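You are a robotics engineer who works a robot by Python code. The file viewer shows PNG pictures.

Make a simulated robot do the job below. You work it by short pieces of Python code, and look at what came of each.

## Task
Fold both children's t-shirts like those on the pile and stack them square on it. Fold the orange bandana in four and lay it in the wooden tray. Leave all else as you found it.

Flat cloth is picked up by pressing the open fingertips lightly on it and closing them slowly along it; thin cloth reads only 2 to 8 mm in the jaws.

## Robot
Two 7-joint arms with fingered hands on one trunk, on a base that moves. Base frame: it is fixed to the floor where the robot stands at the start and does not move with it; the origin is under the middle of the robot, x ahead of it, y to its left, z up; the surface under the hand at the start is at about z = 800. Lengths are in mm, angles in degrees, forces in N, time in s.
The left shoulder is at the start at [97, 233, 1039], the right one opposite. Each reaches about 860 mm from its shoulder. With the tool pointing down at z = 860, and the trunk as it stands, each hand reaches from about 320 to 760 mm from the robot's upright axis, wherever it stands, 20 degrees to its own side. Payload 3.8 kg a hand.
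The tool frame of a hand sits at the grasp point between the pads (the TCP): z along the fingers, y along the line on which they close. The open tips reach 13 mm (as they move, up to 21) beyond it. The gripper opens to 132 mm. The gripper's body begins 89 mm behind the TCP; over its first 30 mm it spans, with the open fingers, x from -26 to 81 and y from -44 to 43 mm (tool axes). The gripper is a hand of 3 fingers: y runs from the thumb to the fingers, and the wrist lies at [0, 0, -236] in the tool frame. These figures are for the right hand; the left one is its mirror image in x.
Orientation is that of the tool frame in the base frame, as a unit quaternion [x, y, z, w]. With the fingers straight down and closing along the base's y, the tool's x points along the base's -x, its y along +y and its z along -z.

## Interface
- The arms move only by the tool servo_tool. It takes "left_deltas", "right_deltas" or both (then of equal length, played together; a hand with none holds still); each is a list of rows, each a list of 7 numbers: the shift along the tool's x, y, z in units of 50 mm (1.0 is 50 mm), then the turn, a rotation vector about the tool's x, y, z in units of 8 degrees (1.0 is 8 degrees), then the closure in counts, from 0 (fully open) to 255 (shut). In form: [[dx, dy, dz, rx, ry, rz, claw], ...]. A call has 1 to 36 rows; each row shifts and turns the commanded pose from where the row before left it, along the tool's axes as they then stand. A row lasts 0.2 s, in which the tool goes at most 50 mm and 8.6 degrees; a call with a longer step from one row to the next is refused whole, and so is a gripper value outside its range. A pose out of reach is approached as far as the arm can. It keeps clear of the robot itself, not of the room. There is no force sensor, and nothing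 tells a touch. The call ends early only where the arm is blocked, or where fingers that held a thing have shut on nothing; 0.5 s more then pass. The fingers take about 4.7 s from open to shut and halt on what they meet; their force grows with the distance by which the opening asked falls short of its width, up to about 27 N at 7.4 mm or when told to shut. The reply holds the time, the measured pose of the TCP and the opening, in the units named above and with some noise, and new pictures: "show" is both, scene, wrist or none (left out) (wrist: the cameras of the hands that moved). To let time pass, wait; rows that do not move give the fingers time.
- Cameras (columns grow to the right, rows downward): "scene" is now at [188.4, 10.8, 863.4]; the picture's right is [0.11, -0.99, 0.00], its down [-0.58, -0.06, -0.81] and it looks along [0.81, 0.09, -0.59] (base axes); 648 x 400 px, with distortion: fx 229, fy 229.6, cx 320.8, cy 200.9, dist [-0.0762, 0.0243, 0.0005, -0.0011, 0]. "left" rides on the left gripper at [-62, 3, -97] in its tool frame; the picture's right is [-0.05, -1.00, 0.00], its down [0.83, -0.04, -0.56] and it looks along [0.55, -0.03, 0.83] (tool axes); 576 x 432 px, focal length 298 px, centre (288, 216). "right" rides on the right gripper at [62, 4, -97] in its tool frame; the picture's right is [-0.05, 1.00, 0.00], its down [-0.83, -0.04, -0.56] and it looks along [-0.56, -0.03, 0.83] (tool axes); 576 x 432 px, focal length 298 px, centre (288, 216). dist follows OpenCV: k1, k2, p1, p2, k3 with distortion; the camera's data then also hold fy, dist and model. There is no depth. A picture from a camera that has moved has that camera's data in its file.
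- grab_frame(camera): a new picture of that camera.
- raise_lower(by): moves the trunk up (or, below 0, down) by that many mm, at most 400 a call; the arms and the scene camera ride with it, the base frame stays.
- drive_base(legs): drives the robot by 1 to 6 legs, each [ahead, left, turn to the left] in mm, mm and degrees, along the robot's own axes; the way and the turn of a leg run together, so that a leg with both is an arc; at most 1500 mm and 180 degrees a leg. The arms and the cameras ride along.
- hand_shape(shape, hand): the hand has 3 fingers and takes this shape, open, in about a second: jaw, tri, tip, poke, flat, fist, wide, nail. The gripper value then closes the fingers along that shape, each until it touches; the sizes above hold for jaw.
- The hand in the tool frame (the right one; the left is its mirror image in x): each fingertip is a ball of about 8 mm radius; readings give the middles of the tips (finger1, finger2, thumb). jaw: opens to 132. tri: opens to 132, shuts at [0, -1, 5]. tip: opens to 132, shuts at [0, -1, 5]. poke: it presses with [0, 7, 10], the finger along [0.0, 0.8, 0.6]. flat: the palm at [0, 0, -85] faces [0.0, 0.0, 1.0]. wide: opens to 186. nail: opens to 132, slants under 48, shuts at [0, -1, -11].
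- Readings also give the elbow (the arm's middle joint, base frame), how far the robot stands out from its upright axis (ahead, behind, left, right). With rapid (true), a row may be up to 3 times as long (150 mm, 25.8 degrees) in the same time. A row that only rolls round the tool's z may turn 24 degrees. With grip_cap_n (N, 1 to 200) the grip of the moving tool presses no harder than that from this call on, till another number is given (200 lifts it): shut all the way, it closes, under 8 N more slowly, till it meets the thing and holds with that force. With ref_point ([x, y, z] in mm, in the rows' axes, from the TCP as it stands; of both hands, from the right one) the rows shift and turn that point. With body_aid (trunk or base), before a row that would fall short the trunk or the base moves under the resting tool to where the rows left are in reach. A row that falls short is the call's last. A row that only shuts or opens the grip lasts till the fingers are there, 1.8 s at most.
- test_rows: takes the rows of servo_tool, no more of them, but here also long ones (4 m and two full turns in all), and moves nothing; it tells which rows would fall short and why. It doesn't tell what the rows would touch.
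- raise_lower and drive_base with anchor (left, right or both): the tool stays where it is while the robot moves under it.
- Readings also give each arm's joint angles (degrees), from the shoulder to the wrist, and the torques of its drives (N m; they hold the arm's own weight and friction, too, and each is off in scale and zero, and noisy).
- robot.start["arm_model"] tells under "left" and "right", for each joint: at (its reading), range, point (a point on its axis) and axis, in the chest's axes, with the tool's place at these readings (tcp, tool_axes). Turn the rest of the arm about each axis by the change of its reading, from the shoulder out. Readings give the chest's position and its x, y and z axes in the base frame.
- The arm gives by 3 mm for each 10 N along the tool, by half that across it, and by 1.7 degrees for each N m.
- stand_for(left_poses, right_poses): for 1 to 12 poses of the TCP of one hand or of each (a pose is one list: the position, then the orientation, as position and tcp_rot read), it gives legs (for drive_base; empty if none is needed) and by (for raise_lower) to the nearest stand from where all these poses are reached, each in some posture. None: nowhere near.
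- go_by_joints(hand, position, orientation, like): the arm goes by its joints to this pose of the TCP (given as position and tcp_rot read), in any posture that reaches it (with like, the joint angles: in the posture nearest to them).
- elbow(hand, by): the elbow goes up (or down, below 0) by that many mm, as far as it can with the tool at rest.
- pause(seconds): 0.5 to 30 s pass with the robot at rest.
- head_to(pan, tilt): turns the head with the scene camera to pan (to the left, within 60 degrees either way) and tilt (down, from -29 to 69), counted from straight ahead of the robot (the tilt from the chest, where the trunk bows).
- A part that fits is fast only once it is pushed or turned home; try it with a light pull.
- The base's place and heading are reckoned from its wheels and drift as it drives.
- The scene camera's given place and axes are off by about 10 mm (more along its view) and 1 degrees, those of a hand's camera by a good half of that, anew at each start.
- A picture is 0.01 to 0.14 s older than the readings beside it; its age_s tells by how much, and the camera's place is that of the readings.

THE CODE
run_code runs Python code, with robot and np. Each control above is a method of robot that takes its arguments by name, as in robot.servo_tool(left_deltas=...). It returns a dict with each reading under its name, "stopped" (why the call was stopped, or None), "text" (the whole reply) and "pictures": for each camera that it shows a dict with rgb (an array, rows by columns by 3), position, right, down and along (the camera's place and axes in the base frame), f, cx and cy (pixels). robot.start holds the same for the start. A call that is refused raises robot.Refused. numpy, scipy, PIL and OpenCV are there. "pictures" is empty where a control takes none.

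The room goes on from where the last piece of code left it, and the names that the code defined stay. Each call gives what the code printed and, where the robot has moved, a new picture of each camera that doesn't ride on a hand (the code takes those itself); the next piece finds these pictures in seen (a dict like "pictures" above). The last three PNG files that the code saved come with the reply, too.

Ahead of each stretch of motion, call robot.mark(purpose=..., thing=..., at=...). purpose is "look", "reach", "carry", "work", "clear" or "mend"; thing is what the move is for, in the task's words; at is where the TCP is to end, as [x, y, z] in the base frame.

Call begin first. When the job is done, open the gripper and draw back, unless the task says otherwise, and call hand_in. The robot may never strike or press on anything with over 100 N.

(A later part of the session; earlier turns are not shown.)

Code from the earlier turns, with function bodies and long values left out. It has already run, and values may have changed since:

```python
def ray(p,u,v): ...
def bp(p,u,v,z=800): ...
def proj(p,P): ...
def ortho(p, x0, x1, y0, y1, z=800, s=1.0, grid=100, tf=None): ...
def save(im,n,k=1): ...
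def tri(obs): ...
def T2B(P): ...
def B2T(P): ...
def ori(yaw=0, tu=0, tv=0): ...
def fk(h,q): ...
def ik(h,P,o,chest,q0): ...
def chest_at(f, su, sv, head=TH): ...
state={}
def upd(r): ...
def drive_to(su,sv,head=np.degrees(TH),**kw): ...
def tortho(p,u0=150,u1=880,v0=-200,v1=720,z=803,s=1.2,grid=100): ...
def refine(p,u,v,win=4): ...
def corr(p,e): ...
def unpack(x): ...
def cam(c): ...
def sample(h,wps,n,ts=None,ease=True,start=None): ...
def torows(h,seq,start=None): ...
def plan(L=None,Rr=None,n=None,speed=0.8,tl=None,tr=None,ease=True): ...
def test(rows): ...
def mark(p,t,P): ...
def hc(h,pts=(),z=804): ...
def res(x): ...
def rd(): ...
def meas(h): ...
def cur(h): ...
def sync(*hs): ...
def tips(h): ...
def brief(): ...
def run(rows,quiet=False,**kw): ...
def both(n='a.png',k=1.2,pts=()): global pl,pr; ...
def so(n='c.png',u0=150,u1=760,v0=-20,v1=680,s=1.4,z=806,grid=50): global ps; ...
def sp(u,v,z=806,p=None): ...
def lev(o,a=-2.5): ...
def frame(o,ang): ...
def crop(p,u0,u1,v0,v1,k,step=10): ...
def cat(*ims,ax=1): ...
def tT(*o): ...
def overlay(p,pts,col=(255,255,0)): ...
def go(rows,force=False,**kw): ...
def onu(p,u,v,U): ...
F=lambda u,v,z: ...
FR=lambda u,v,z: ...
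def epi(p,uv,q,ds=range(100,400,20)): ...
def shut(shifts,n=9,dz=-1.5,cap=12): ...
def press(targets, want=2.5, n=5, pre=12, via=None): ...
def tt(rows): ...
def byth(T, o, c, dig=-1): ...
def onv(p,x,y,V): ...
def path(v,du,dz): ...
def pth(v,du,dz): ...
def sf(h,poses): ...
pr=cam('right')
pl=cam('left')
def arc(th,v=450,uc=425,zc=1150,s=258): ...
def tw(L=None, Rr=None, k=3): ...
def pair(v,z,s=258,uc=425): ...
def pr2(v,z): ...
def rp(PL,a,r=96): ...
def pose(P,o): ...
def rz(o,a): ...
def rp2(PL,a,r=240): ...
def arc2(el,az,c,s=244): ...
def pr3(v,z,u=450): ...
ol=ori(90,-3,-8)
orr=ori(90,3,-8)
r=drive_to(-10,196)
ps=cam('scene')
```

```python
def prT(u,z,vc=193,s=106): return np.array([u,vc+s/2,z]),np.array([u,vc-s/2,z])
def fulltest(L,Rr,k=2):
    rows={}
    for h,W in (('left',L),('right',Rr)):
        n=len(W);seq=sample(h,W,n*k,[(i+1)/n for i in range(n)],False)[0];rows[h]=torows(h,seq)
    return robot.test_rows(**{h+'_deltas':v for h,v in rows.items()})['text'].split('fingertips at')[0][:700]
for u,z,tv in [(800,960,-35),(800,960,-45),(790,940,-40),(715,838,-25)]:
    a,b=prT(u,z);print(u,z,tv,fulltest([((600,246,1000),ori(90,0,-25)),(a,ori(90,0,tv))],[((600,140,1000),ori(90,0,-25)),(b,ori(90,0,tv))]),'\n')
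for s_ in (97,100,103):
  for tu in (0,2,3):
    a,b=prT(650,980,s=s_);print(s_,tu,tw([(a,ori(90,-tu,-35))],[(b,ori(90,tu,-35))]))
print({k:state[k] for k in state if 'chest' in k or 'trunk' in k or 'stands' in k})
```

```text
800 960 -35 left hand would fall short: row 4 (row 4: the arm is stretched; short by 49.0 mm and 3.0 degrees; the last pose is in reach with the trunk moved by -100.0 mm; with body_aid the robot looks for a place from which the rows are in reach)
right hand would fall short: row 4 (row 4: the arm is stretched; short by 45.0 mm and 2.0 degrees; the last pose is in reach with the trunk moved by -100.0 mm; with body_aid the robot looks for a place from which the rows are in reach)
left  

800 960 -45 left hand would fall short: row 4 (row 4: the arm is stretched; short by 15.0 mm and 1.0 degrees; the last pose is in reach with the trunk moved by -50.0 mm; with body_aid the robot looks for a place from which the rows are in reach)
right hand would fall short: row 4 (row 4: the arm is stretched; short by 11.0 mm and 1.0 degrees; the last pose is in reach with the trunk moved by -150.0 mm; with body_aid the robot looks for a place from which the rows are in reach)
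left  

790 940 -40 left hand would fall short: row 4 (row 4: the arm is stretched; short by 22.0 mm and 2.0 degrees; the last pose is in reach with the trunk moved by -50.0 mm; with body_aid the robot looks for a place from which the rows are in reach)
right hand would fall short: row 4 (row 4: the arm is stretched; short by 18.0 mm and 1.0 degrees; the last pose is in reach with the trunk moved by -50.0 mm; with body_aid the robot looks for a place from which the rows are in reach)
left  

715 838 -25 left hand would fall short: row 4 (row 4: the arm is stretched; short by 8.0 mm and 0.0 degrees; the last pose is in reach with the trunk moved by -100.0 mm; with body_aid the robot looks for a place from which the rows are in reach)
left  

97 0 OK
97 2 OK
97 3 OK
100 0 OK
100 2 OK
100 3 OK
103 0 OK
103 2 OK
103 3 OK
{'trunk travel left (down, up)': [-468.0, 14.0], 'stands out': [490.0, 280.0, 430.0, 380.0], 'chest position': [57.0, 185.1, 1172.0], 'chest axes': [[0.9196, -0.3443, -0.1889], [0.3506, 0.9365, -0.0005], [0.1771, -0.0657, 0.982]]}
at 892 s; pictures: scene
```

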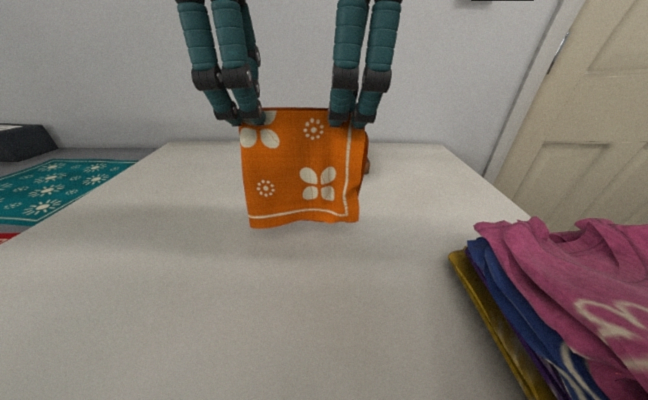

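```python
mark('carry','orange bandana',(426,269,985))
r=upd(robot.raise_lower(by=-75,anchor='both'));print(r['stopped']);sync();brief()
ps=cam('scene');print('cam',np.round(B2T(ps['position'])),state['chest position'],np.round(B2T(state['right_elbow'])),np.round(B2T(state['left_elbow'])))
def prT(u,z,vc=196,s=98): return np.array([u,vc+s/2,z]),np.array([u,vc-s/2,z])
for tv0 in (-35,-42):
    W=[(600,1000,-22),(790,985,tv0),(805,945,tv0),(775,905,tv0+3),(740,865,-30),(715,838,-25)]
    print(tv0,tw([(prT(u,z)[0],ori(90,-2,t)) for u,z,t in W],[(prT(u,z)[1],ori(90,2,t)) for u,z,t in W]))
```

```text
None
left [425.5 268.8 986. ] off [0. 0. 0.] 0.0 gap 6.3 q [136.  62. -89. 118. -73.  78.  84.]
right [426.6 172.  985.5] off [0. 0. 0.] 0.0 gap 5.4 q [114.  47. -58. 113. -86. 101.  92.]
base [ -9. 192.] -20.1 stopped None t 893.9
cam [183. 198. 941.] [95.3, 169.9, 1092.9] [ 385. -130. 1144.] [ 325.  569. 1250.]
-35 OK
-42 OK
at 894 s; pictures: scene
```

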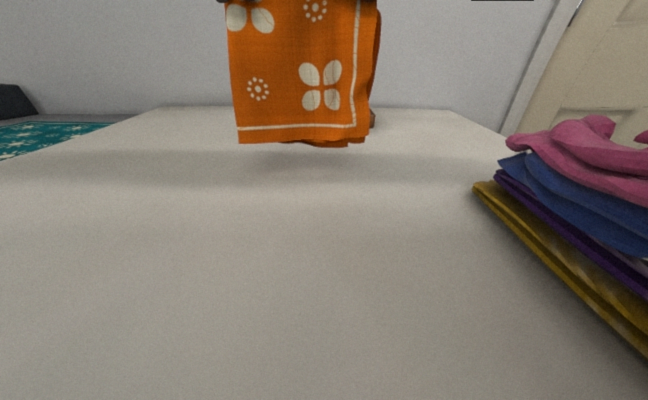

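```python
def prT(u,z,vc=198,s=98): return np.array([u,vc+s/2,z]),np.array([u,vc-s/2,z])
W=[(600,1000,-20),(782,978,-34)]
mark('carry','orange bandana',prT(782,978)[0])
go(plan(L=[(prT(u,z)[0],ori(90,-2,t)) for u,z,t in W],Rr=[(prT(u,z)[1],ori(90,2,t)) for u,z,t in W],n=15))
upd(robot.head_to(pan=0,tilt=10))
both('a.png');ps=cam('scene');save(crop(ps,250,400,110,240,7),'b.png')
save(cat(tortho(pl,620,880,50,340,z=830,s=2.4,grid=50),tortho(pr,620,880,50,340,z=830,s=2.4,grid=50)),'c.png')
```

```text
left [781.9 244.9 977.6] off [-0.1 -2.1 -0.4] 0.5 gap 6.3 q [125.  28. -90.  38. -92.  62.  40.]
right [781.  150.1 975.9] off [-1.   1.1 -2.1] 0.3 gap 5.4 q [ 118.   26.  -67.   38. -113.   70.   39.]
base [ -9. 192.] -20.1 stopped None t 897.8
at 899 s; pictures: scene, a.png, b.png, c.png
```

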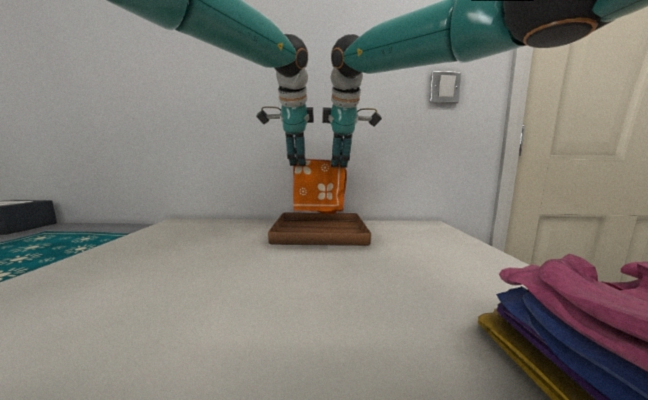

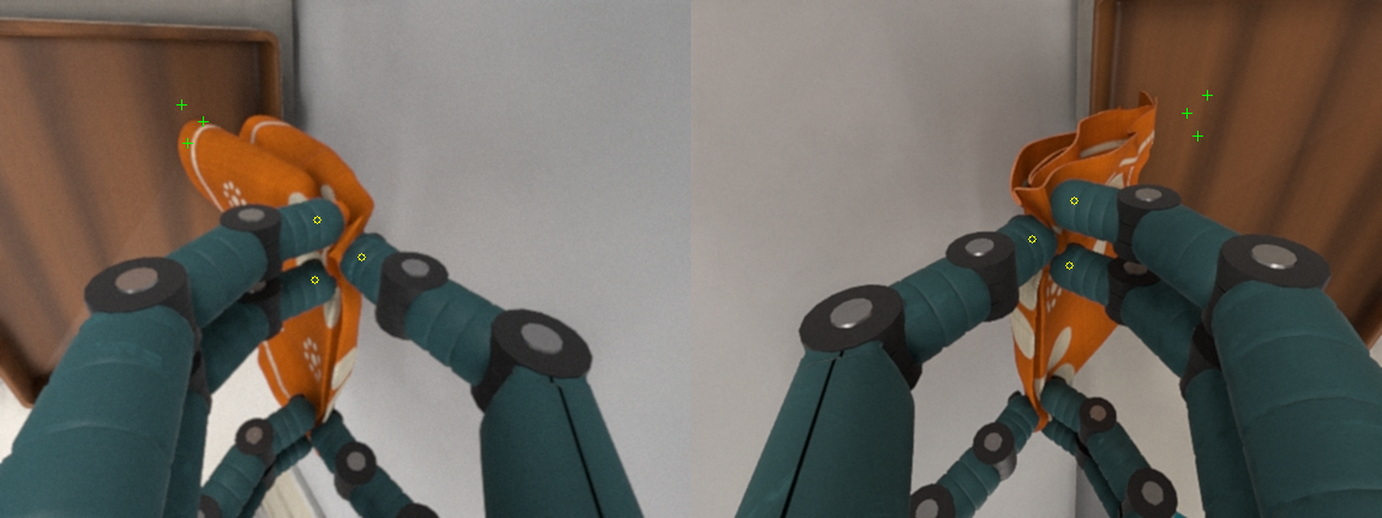

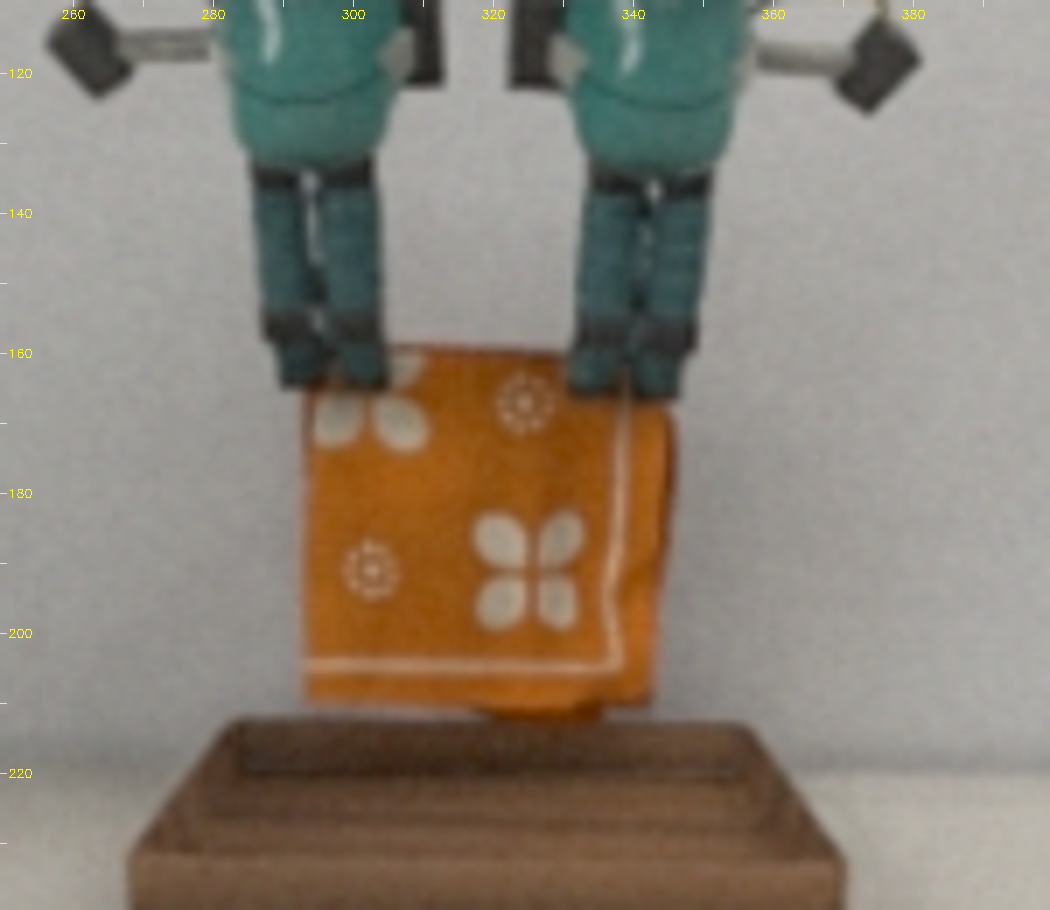

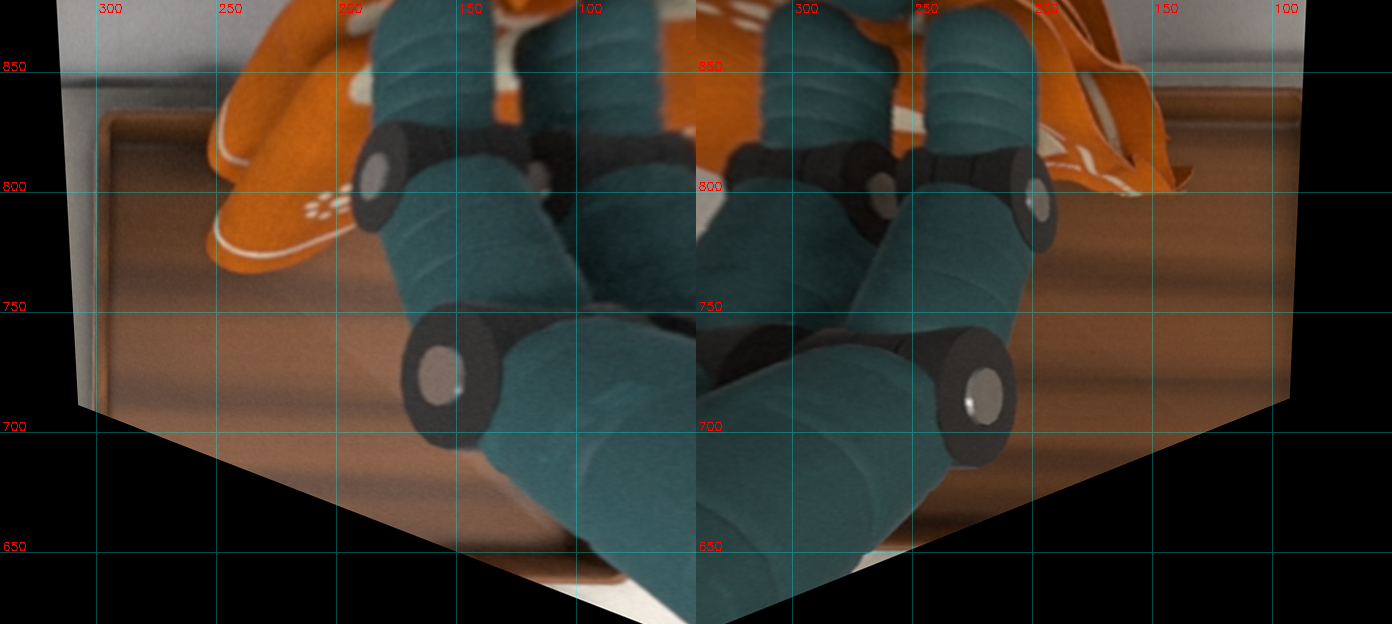

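```python
sync()
def prT(u,z,vc=198,s=96): return np.array([u,vc+s/2,z]),np.array([u,vc-s/2,z])
W=[(785,945,-34),(770,930,-34),(745,918,-34),(722,898,-33)]
ts=[.3,.52,.76,1]
mark('carry','orange bandana',prT(722,898)[0])
go(plan(L=[(prT(u,z)[0],ori(90,-2,t)) for u,z,t in W],Rr=[(prT(u,z)[1],ori(90,2,t)) for u,z,t in W],n=11,tl=ts,tr=ts))
both('a.png');ps=cam('scene');save(crop(ps,250,400,130,260,7),'b.png')
save(cat(tortho(pl,620,880,50,340,z=812,s=2.4,grid=50),tortho(pr,620,880,50,340,z=812,s=2.4,grid=50)),'c.png')
```

```text
left [722.4 246.  898.2] off [ 0.4 -0.   0.2] 0.3 gap 6.3 q [ 122.   38.  -98.   68. -101.   57.   64.]
right [722.6 150.4 898.5] off [0.6 0.4 0.5] 0.3 gap 5.4 q [ 108.   36.  -70.   68. -120.   71.   59.]
base [ -9. 192.] -20.1 stopped None t 901.9
at 902 s; pictures: scene, a.png, b.png, c.png
```

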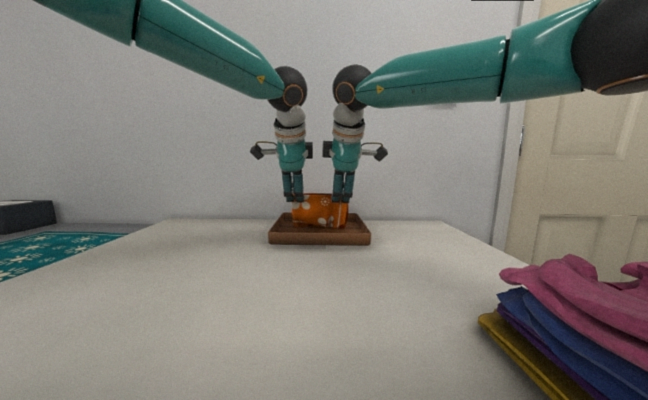

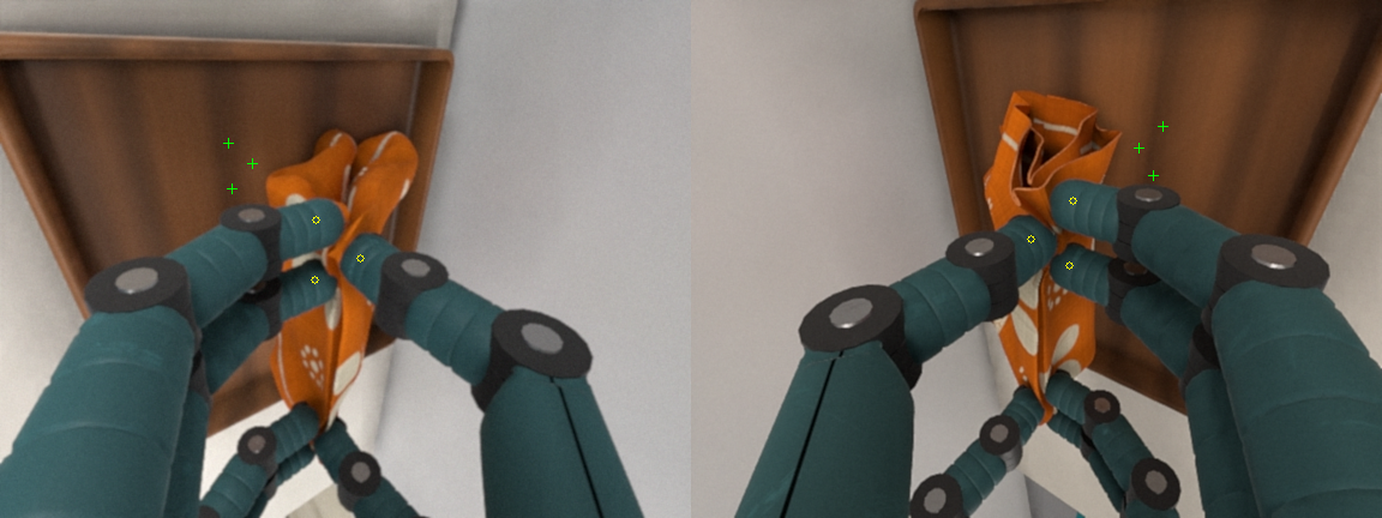

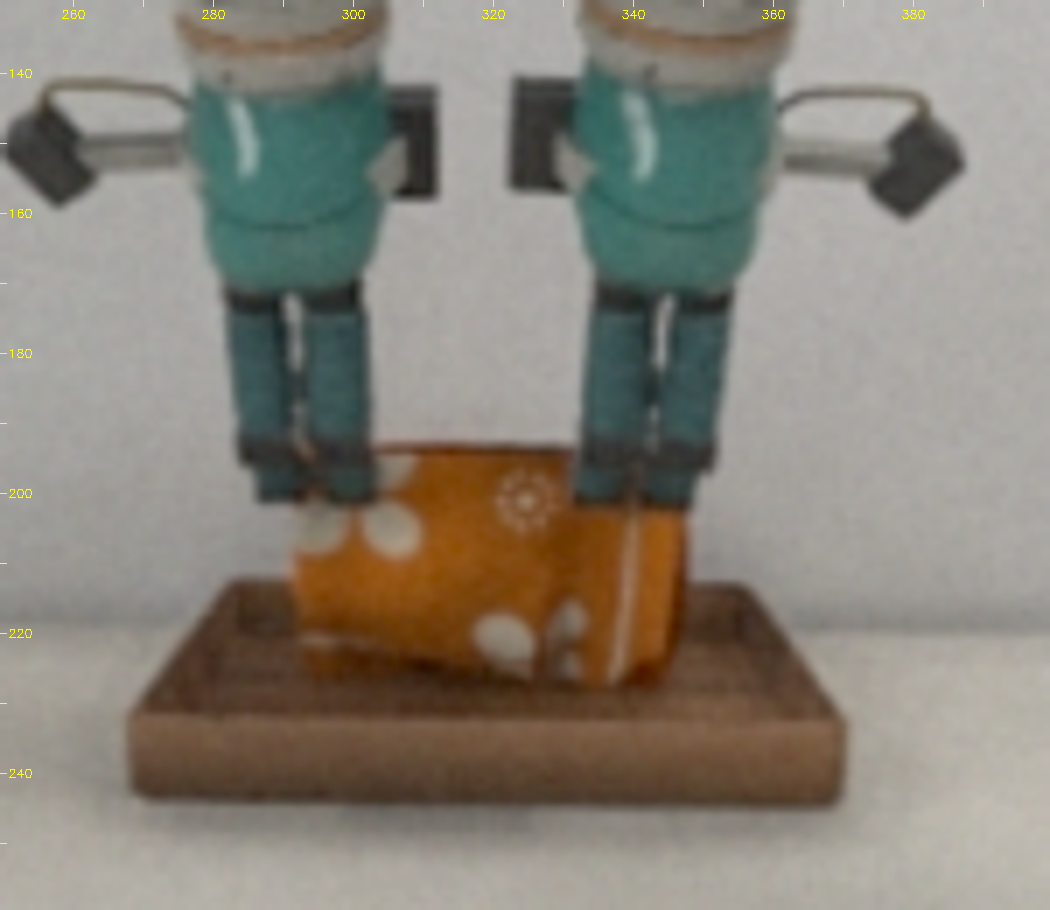

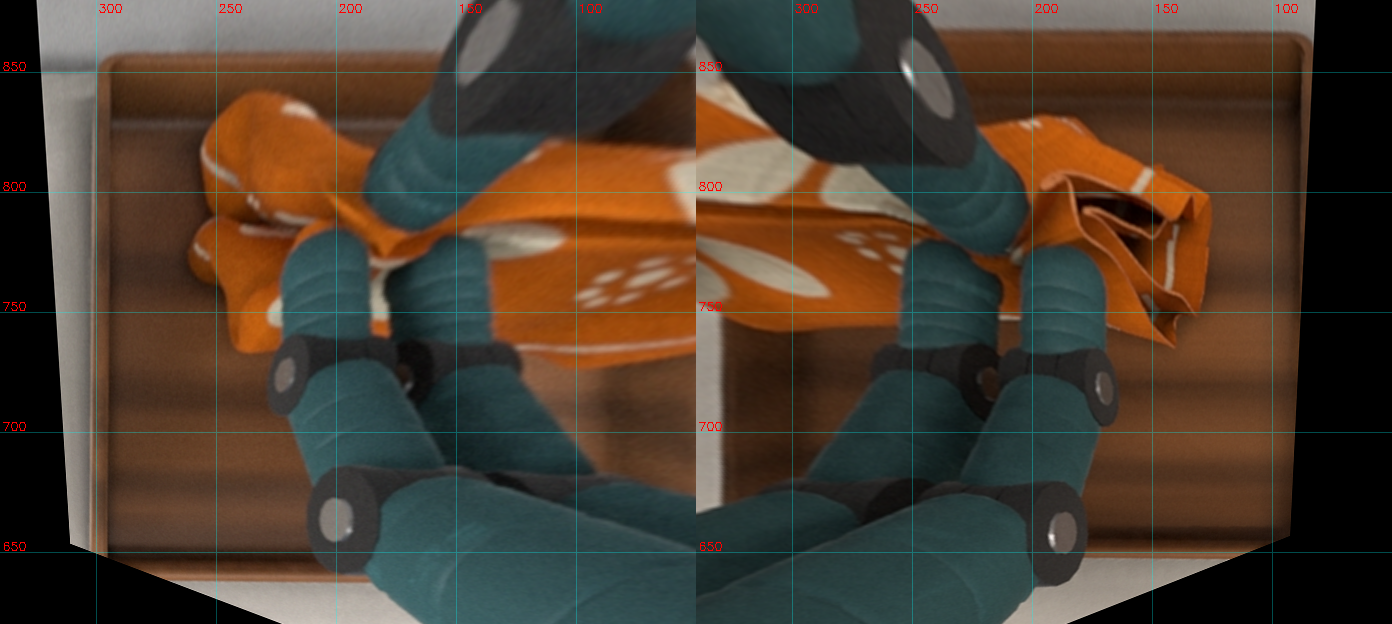

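```python
save(cat(crop(pl,205,365,90,230,5),crop(pr,230,370,60,200,5)),'a.png')
for nm,p in [('far bulge',(345,125)),('far white',(318,115)),('far white2',(293,150)),('near end',(283,110)),('near knee',(225,148))]:
    print(nm,[sp(*p,z,pl) for z in (810,830,850)])
```

```text
far bulge [array([838.9, 241.4, 810. ]), array([818.6, 250.1, 830. ]), array([798.4, 258.8, 850. ])]
far white [array([809.8, 252.5, 810. ]), array([793. , 259.9, 830. ]), array([776.2, 267.3, 850. ])]
far white2 [array([789.8, 229. , 810. ]), array([775.4, 239.2, 830. ]), array([760.9, 249.3, 850. ])]
near end [array([779.1, 259.1, 810. ]), array([765.9, 265.7, 830. ]), array([752.7, 272.3, 850. ])]
near knee [array([736.6, 239.7, 810. ]), array([728.5, 248.6, 830. ]), array([720.3, 257.5, 850. ])]
at 902 s; pictures: a.png
```

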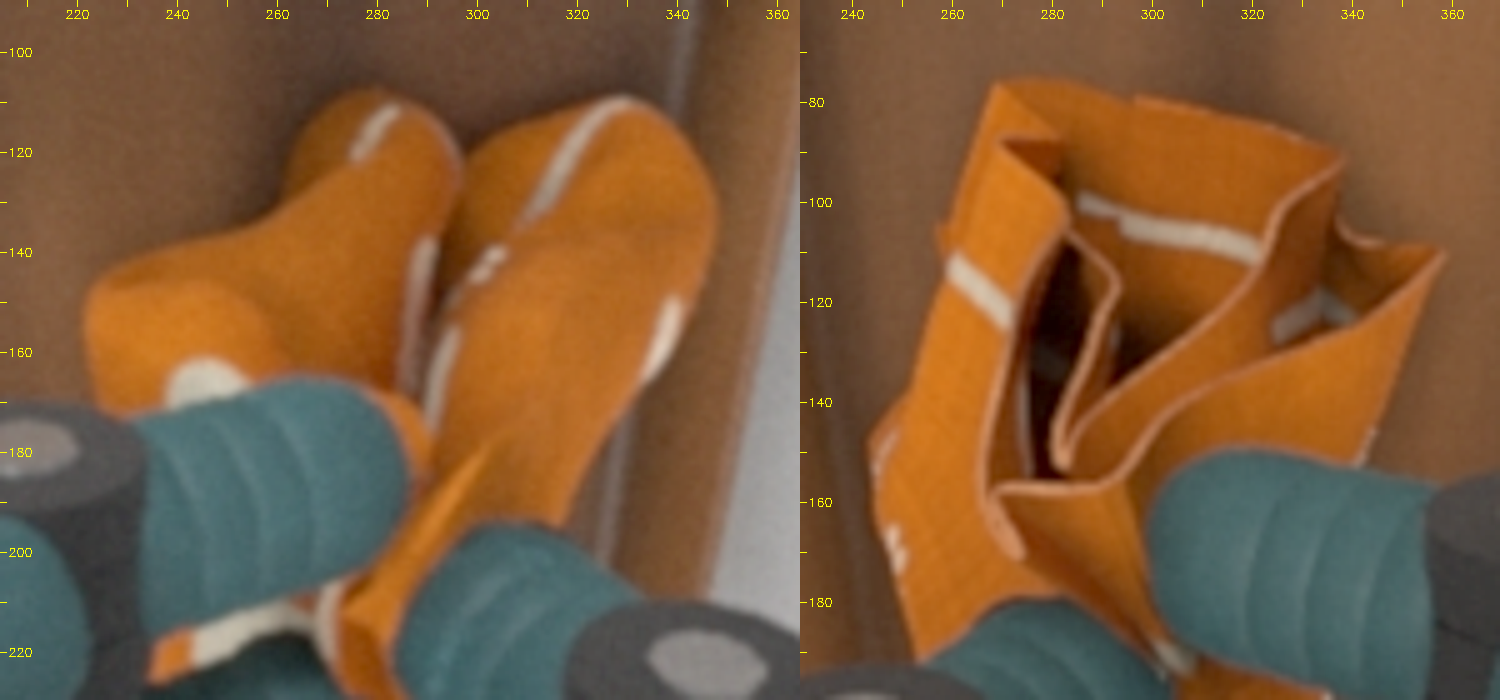

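```python
for tvE in (-12,-16,-20,-24,-28):
    W=[(712,965,-28),(680,985,-22),(600,975,-12),(570,945,-8),(620,922,-8),(680,905,-10),(725,880,tvE*0.8),(765,850,tvE*0.95),(788,832,tvE),(812,838,tvE-6),(800,900,tvE-10)]
    print(tvE,tw([(prT(u,z)[0],ori(90,-2,t)) for u,z,t in W],[(prT(u,z)[1],ori(90,2,t)) for u,z,t in W]))
```

```text
-12 left hand would fall short: row 21, 22, 23, 24, 25, 26, 27, 29 (row 21: the arm is stretched; short by 16.0 mm and 0.0 degrees; no clear posture reach | right hand would fall short: row 21, 22, 23, 24, 25, 26, 27, 29 (row 21: the arm is stretched; short by 15.0 mm and 0.0 degrees; no clear posture reac
-16 left hand would fall short: row 22, 23, 24, 25, 26, 27, 29 (row 22: the arm is stretched; short by 19.0 mm and 1.0 degrees; no clear posture reaches t | right hand would fall short: row 22, 23, 24, 25, 26, 27, 29 (row 22: the arm is stretched; short by 18.0 mm and 1.0 degrees; no clear posture reaches 
-20 left hand would fall short: row 23, 24, 25, 26, 27, 29 (row 23: the arm is stretched; short by 15.0 mm and 1.0 degrees; the last pose is in reach with | right hand would fall short: row 23, 24, 25, 26, 27, 29 (row 23: the arm is stretched; short by 14.0 mm and 1.0 degrees; the last pose is in reach wit
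-24 left hand would fall short: row 24, 25, 26, 27, 28, 29 (row 24: the arm is stretched; short by 5.0 mm and 0.0 degrees; another posture of the arm reac | right hand would fall short: row 24, 25, 26, 27, 28 (row 24: the arm is stretched; short by 4.0 mm and 0.0 degrees; another posture of the arm reaches
-28 left hand would fall short: row 26, 27, 28, 29 (row 26: the arm is stretched; short by 4.0 mm and 0.0 degrees; another posture of the arm reaches the  | right hand would fall short: row 26, 27, 28, 29 (row 26: the arm is stretched; short by 3.0 mm and 0.0 degrees; another posture of the arm reaches the
at 902 s; pictures: scene
```

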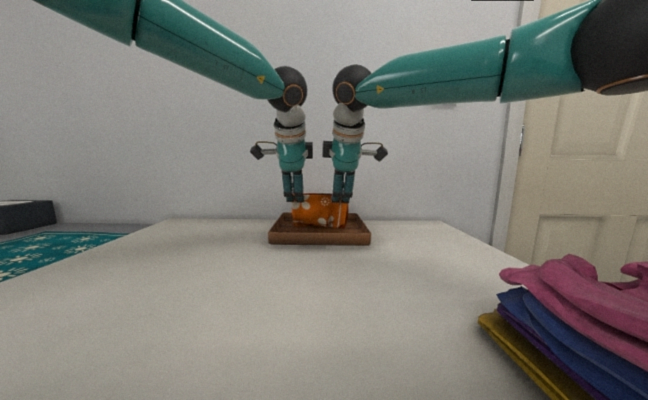

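```python
def mv(W,n,ts=None,vc=198,s=96,c=None,**kw):
    L=[(prT(w[0],w[1],vc,s)[0],ori(90,-2,w[2]))+tuple(w[3:]) for w in W];Rr=[(prT(w[0],w[1],vc,s)[1],ori(90,2,w[2]))+tuple(w[3:]) for w in W]
    return go(plan(L=L,Rr=Rr,n=n,tl=ts,tr=ts,**kw))
mark('mend','orange bandana',prT(690,905)[0])
mv([(715,945,-28),(690,982,-20),(620,982,-10),(565,952,-6)],12)
mv([(575,934,-6),(625,922,-8),(690,905,-14)],8)
both('a.png');ps=cam('scene');save(crop(ps,250,400,130,260,7),'b.png')
```

```text
left [566.3 246.  952.4] off [1.3 0.  0.4] 0.4 gap 6.3 q [128.  46. -90.  82. -76.  80.  62.]
right [565.3 149.3 951.9] off [ 0.3 -0.7 -0.1] 0.2 gap 5.4 q [111.  42. -62.  82. -94.  98.  64.]
base [ -9. 192.] -20.1 stopped None t 905.0
left [690.  246.1 904.7] off [-0.   0.1 -0.3] 0.5 gap 6.3 q [121.  32. -90.  49. -82.  74.  44.]
right [689.8 150.6 905. ] off [-0.2  0.6  0. ] 0.5 gap 5.4 q [ 112.   30.  -66.   50. -103.   84.   44.]
base [ -9. 192.] -20.1 stopped None t 907.1
at 907 s; pictures: scene, a.png, b.png
```

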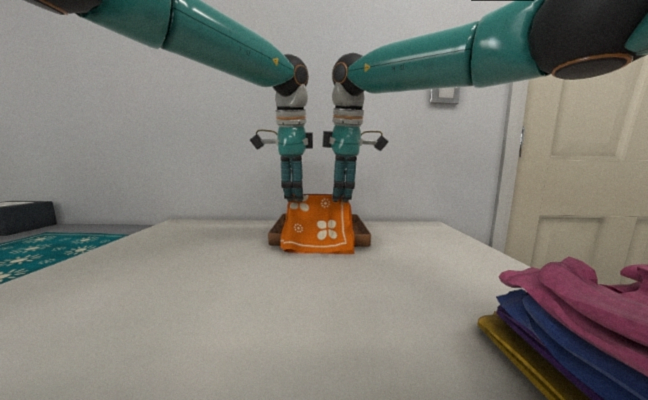

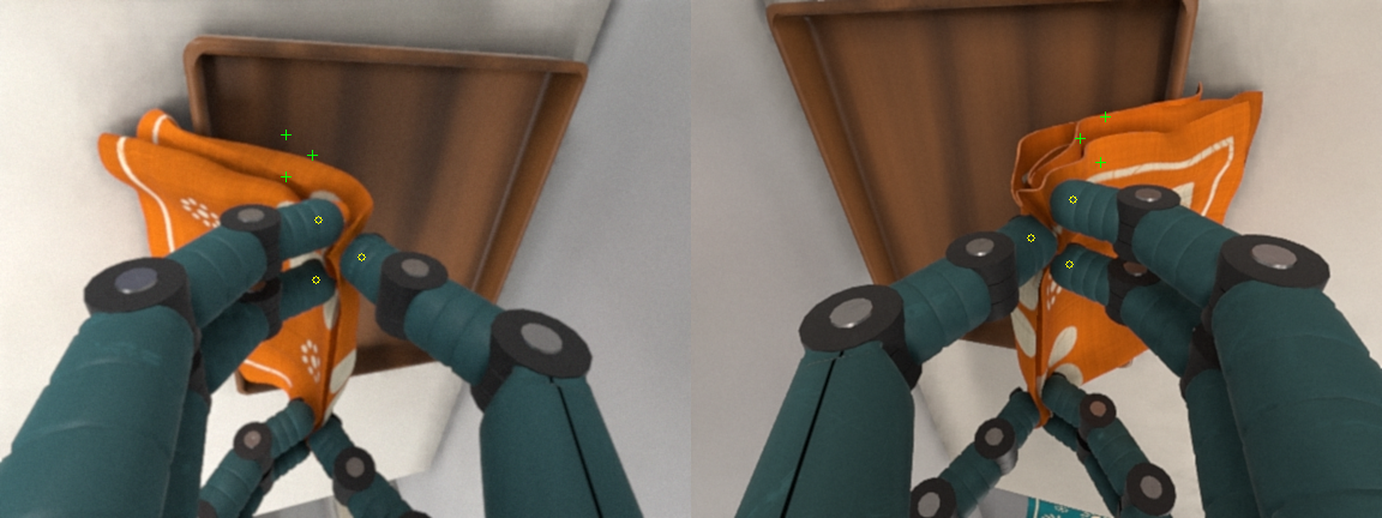

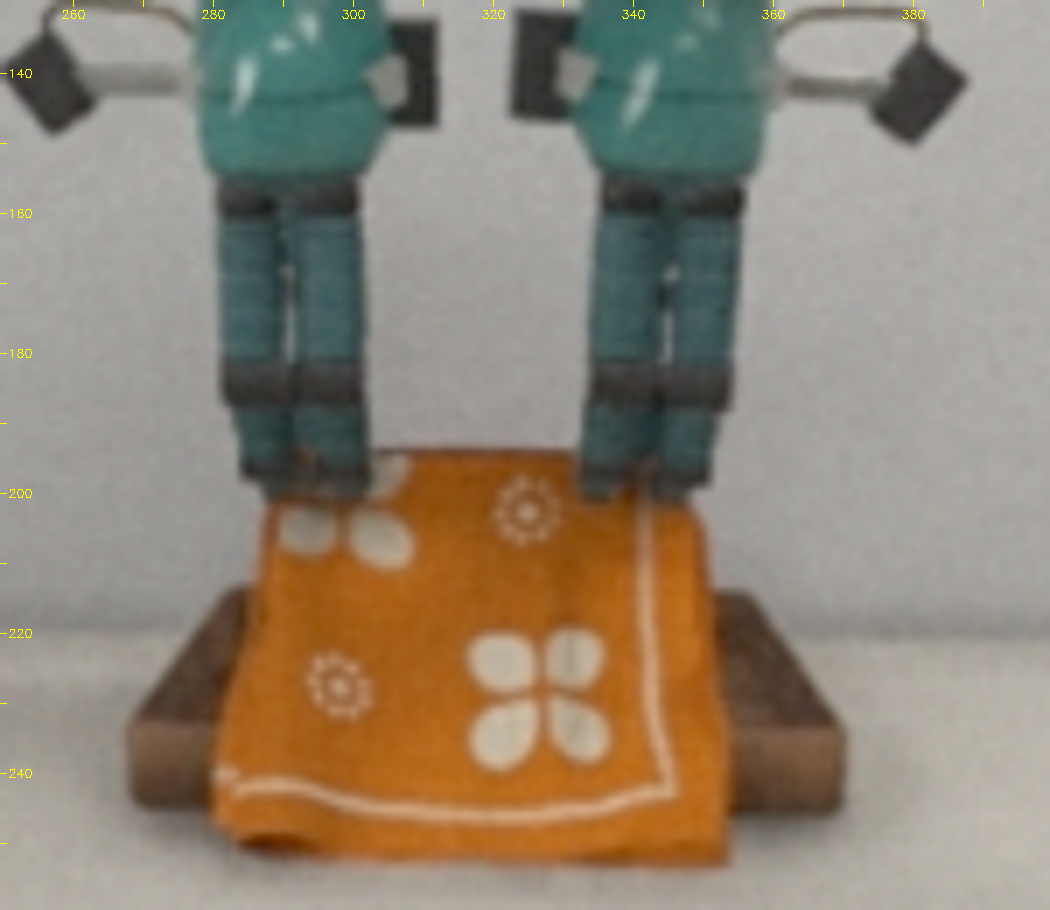

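```python
mark('carry','orange bandana',prT(786,838)[0])
mv([(728,880,-21),(765,853,-28),(786,838,-32)],10,vc=196)
both('a.png');ps=cam('scene');save(crop(ps,250,400,150,270,7),'b.png')
save(cat(tortho(pl,620,880,50,340,z=815,s=2.4,grid=50),tortho(pr,620,880,50,340,z=815,s=2.4,grid=50)),'c.png')
```

```text
left [785.2 244.5 837.4] off [-0.8  0.5 -0.6] 0.3 gap 6.3 q [113.  19. -93.  26. -92.  52.  37.]
right [784.9 148.8 837.9] off [-1.1  0.8 -0.1] 0.1 gap 5.4 q [ 108.   19.  -70.   28. -114.   58.   38.]
base [ -9. 192.] -20.1 stopped None t 909.9
at 910 s; pictures: scene, a.png, b.png, c.png
```

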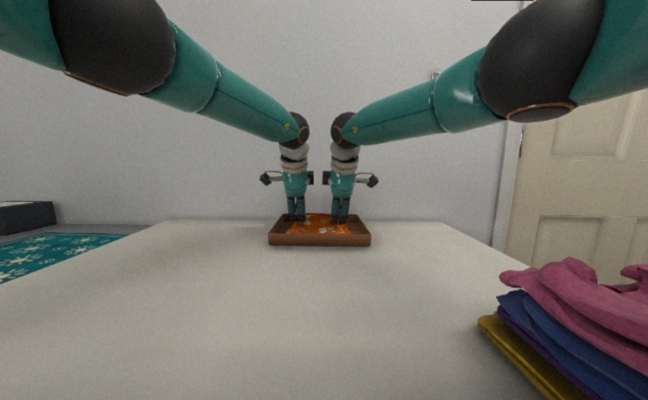

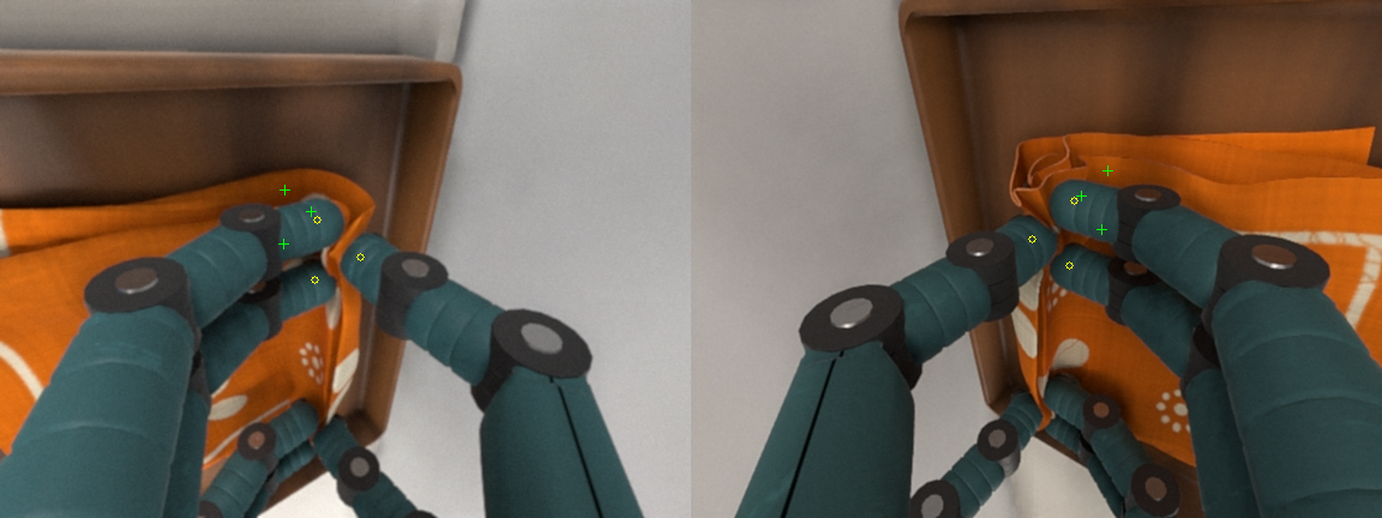

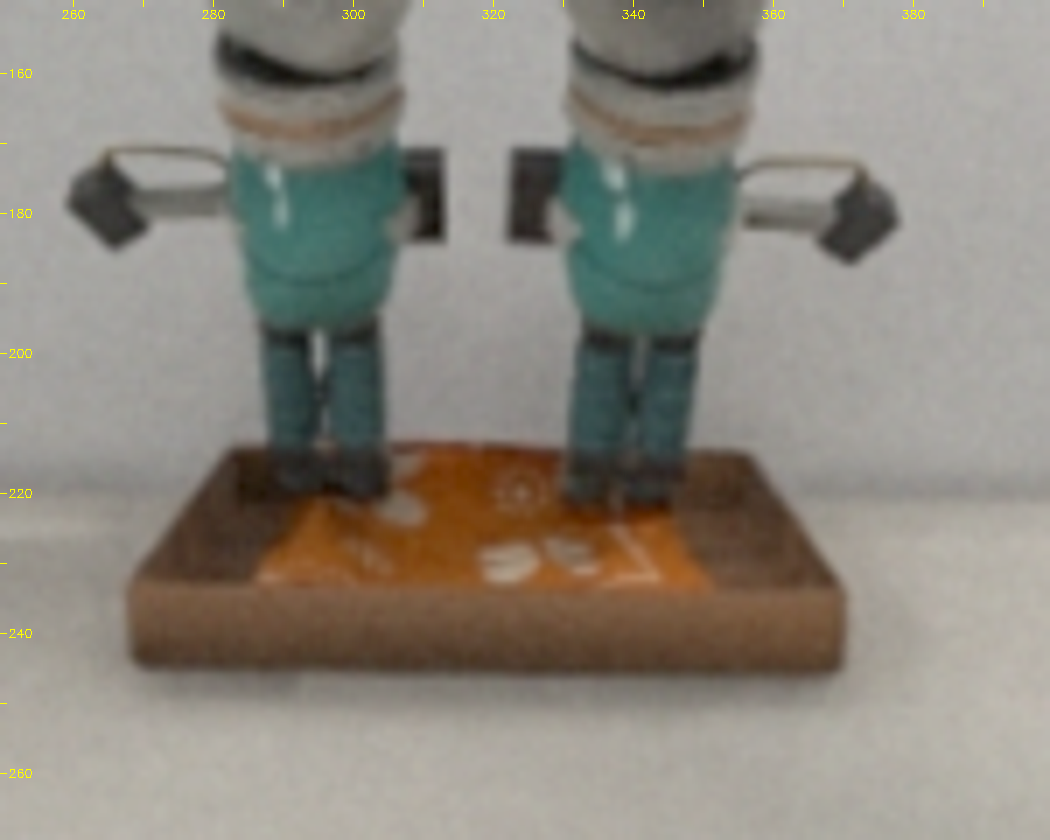

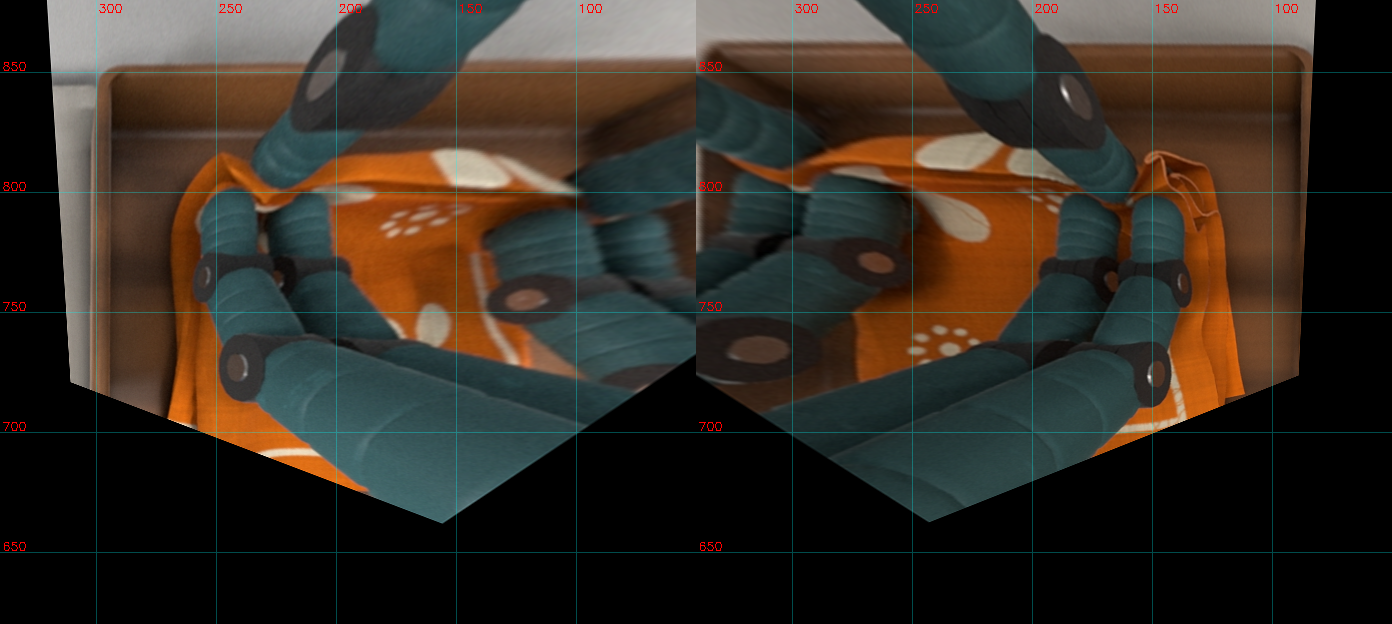

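```python
mark('carry','orange bandana',prT(752,836)[0])
mv([(752,836,-25)],6,vc=196)
both('a.png');ps=cam('scene');save(crop(ps,250,400,170,260,7),'b.png')
save(cat(tortho(pl,620,880,50,340,z=815,s=2.4,grid=50),tortho(pr,620,880,50,340,z=815,s=2.4,grid=50)),'c.png')
```

```text
left [752.4 244.4 836.5] off [0.4 0.4 0.5] 0.3 gap 6.3 q [114.  24. -93.  36. -90.  58.  41.]
right [752.7 149.  836.1] off [0.7 1.  0.1] 0.5 gap 5.4 q [ 107.   23.  -70.   37. -111.   66.   40.]
base [ -9. 192.] -20.1 stopped None t 911.4
at 911 s; pictures: scene, a.png, b.png, c.png
```

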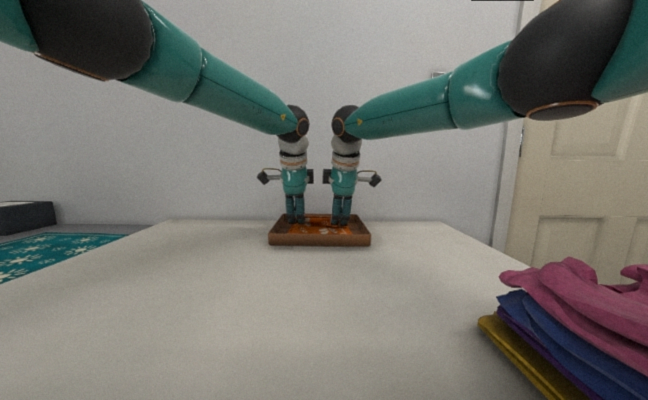

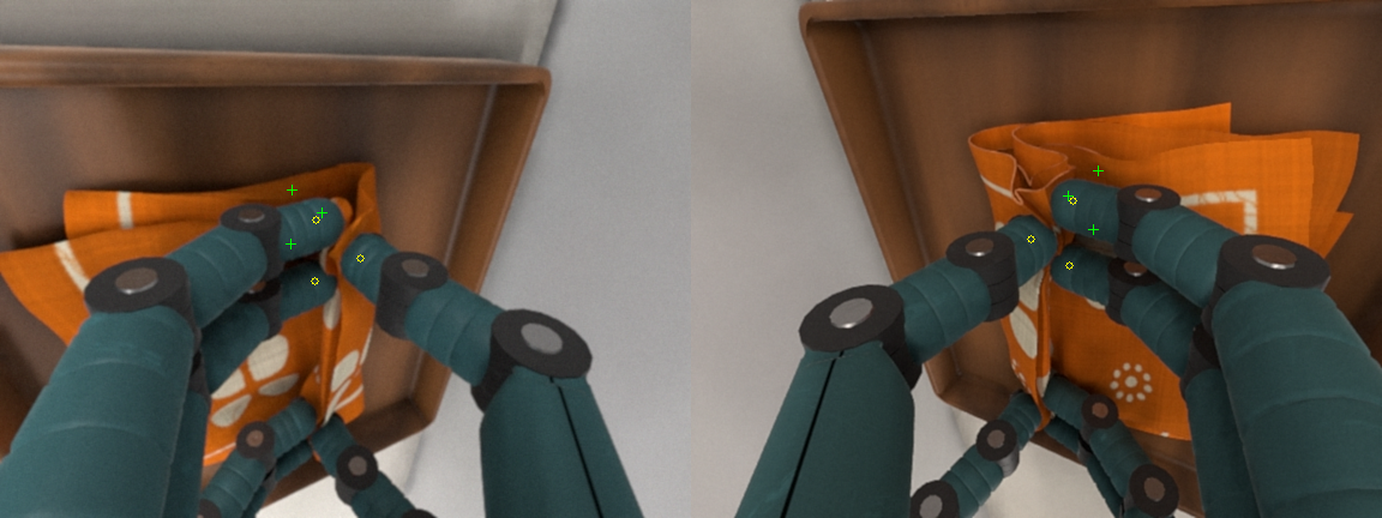

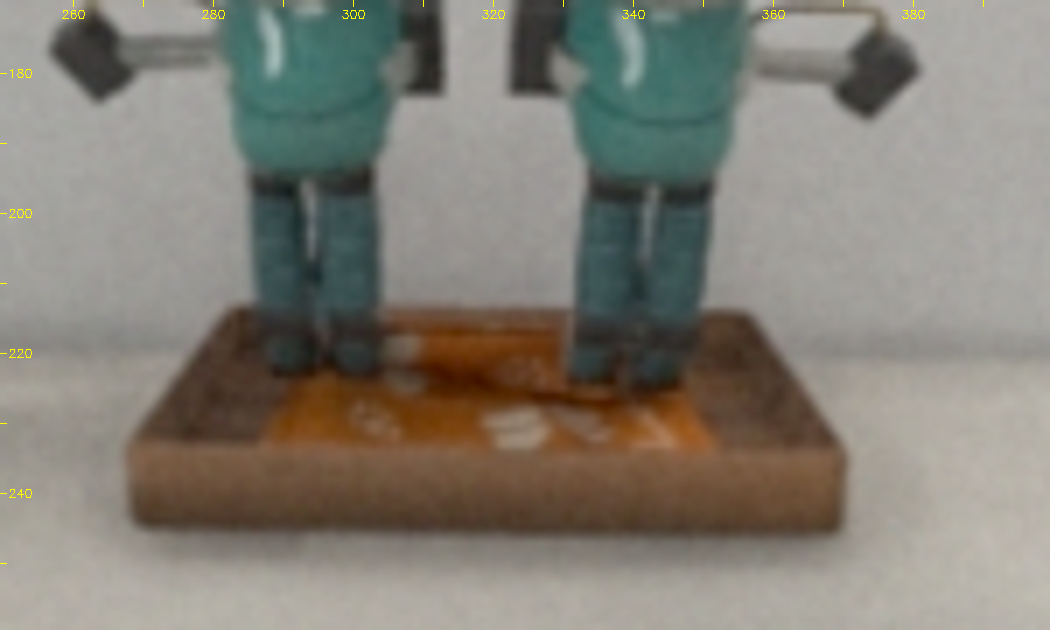

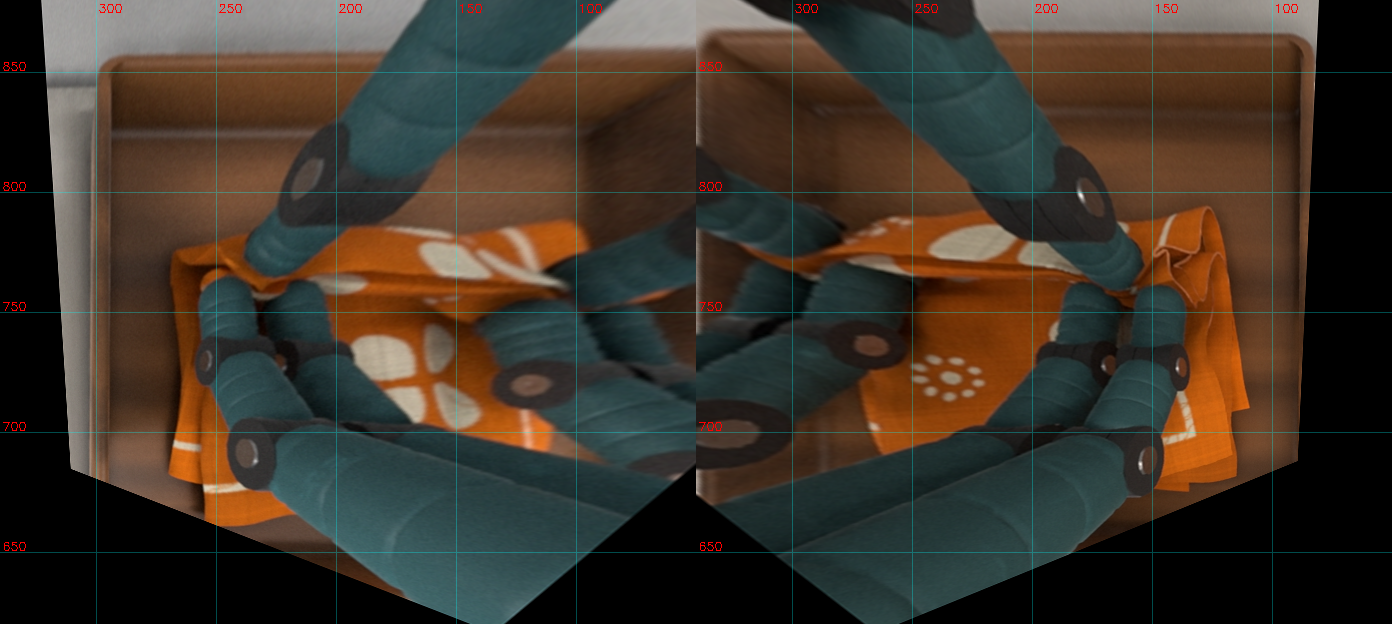

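```python
mark('carry','orange bandana',prT(783,835)[0])
mv([(783,835,-32)],5,vc=196)
mark('clear','orange bandana',prT(790,900)[0])
mv([(785,840,-33,220),(801,847,-38,212),(802,868,-38,210),(785,905,-33,205)],12,ts=[.33,.58,.78,1],vc=196,s=98,ease=False)
both('a.png');ps=cam('scene');save(crop(ps,250,400,170,260,7),'b.png')
save(cat(tortho(pl,620,880,50,340,z=815,s=2.4,grid=50),tortho(pr,620,880,50,340,z=815,s=2.4,grid=50)),'c.png')
```

```text
left [782.9 244.7 834.1] off [-0.1  0.7 -0.9] 0.5 gap 6.3 q [113.  20. -94.  29. -93.  52.  40.]
right [782.3 148.9 834.5] off [-0.7  0.9 -0.5] 0.4 gap 5.4 q [ 107.   20.  -71.   31. -114.   58.   40.]
base [ -9. 192.] -20.1 stopped None t 912.9
left [786.3 249.1 905.4] off [1.3 4.1 0.4] 0.6 gap 24.3 q [119.  24. -92.  34. -92.  57.  40.]
right [785.  145.2 904.4] off [-0.  -1.8 -0.6] 0.4 gap 25.5 q [ 112.   25.  -70.   37. -113.   64.   41.]
base [ -9. 192.] -20.1 stopped None t 916.4
at 916 s; pictures: scene, a.png, b.png, c.png
```

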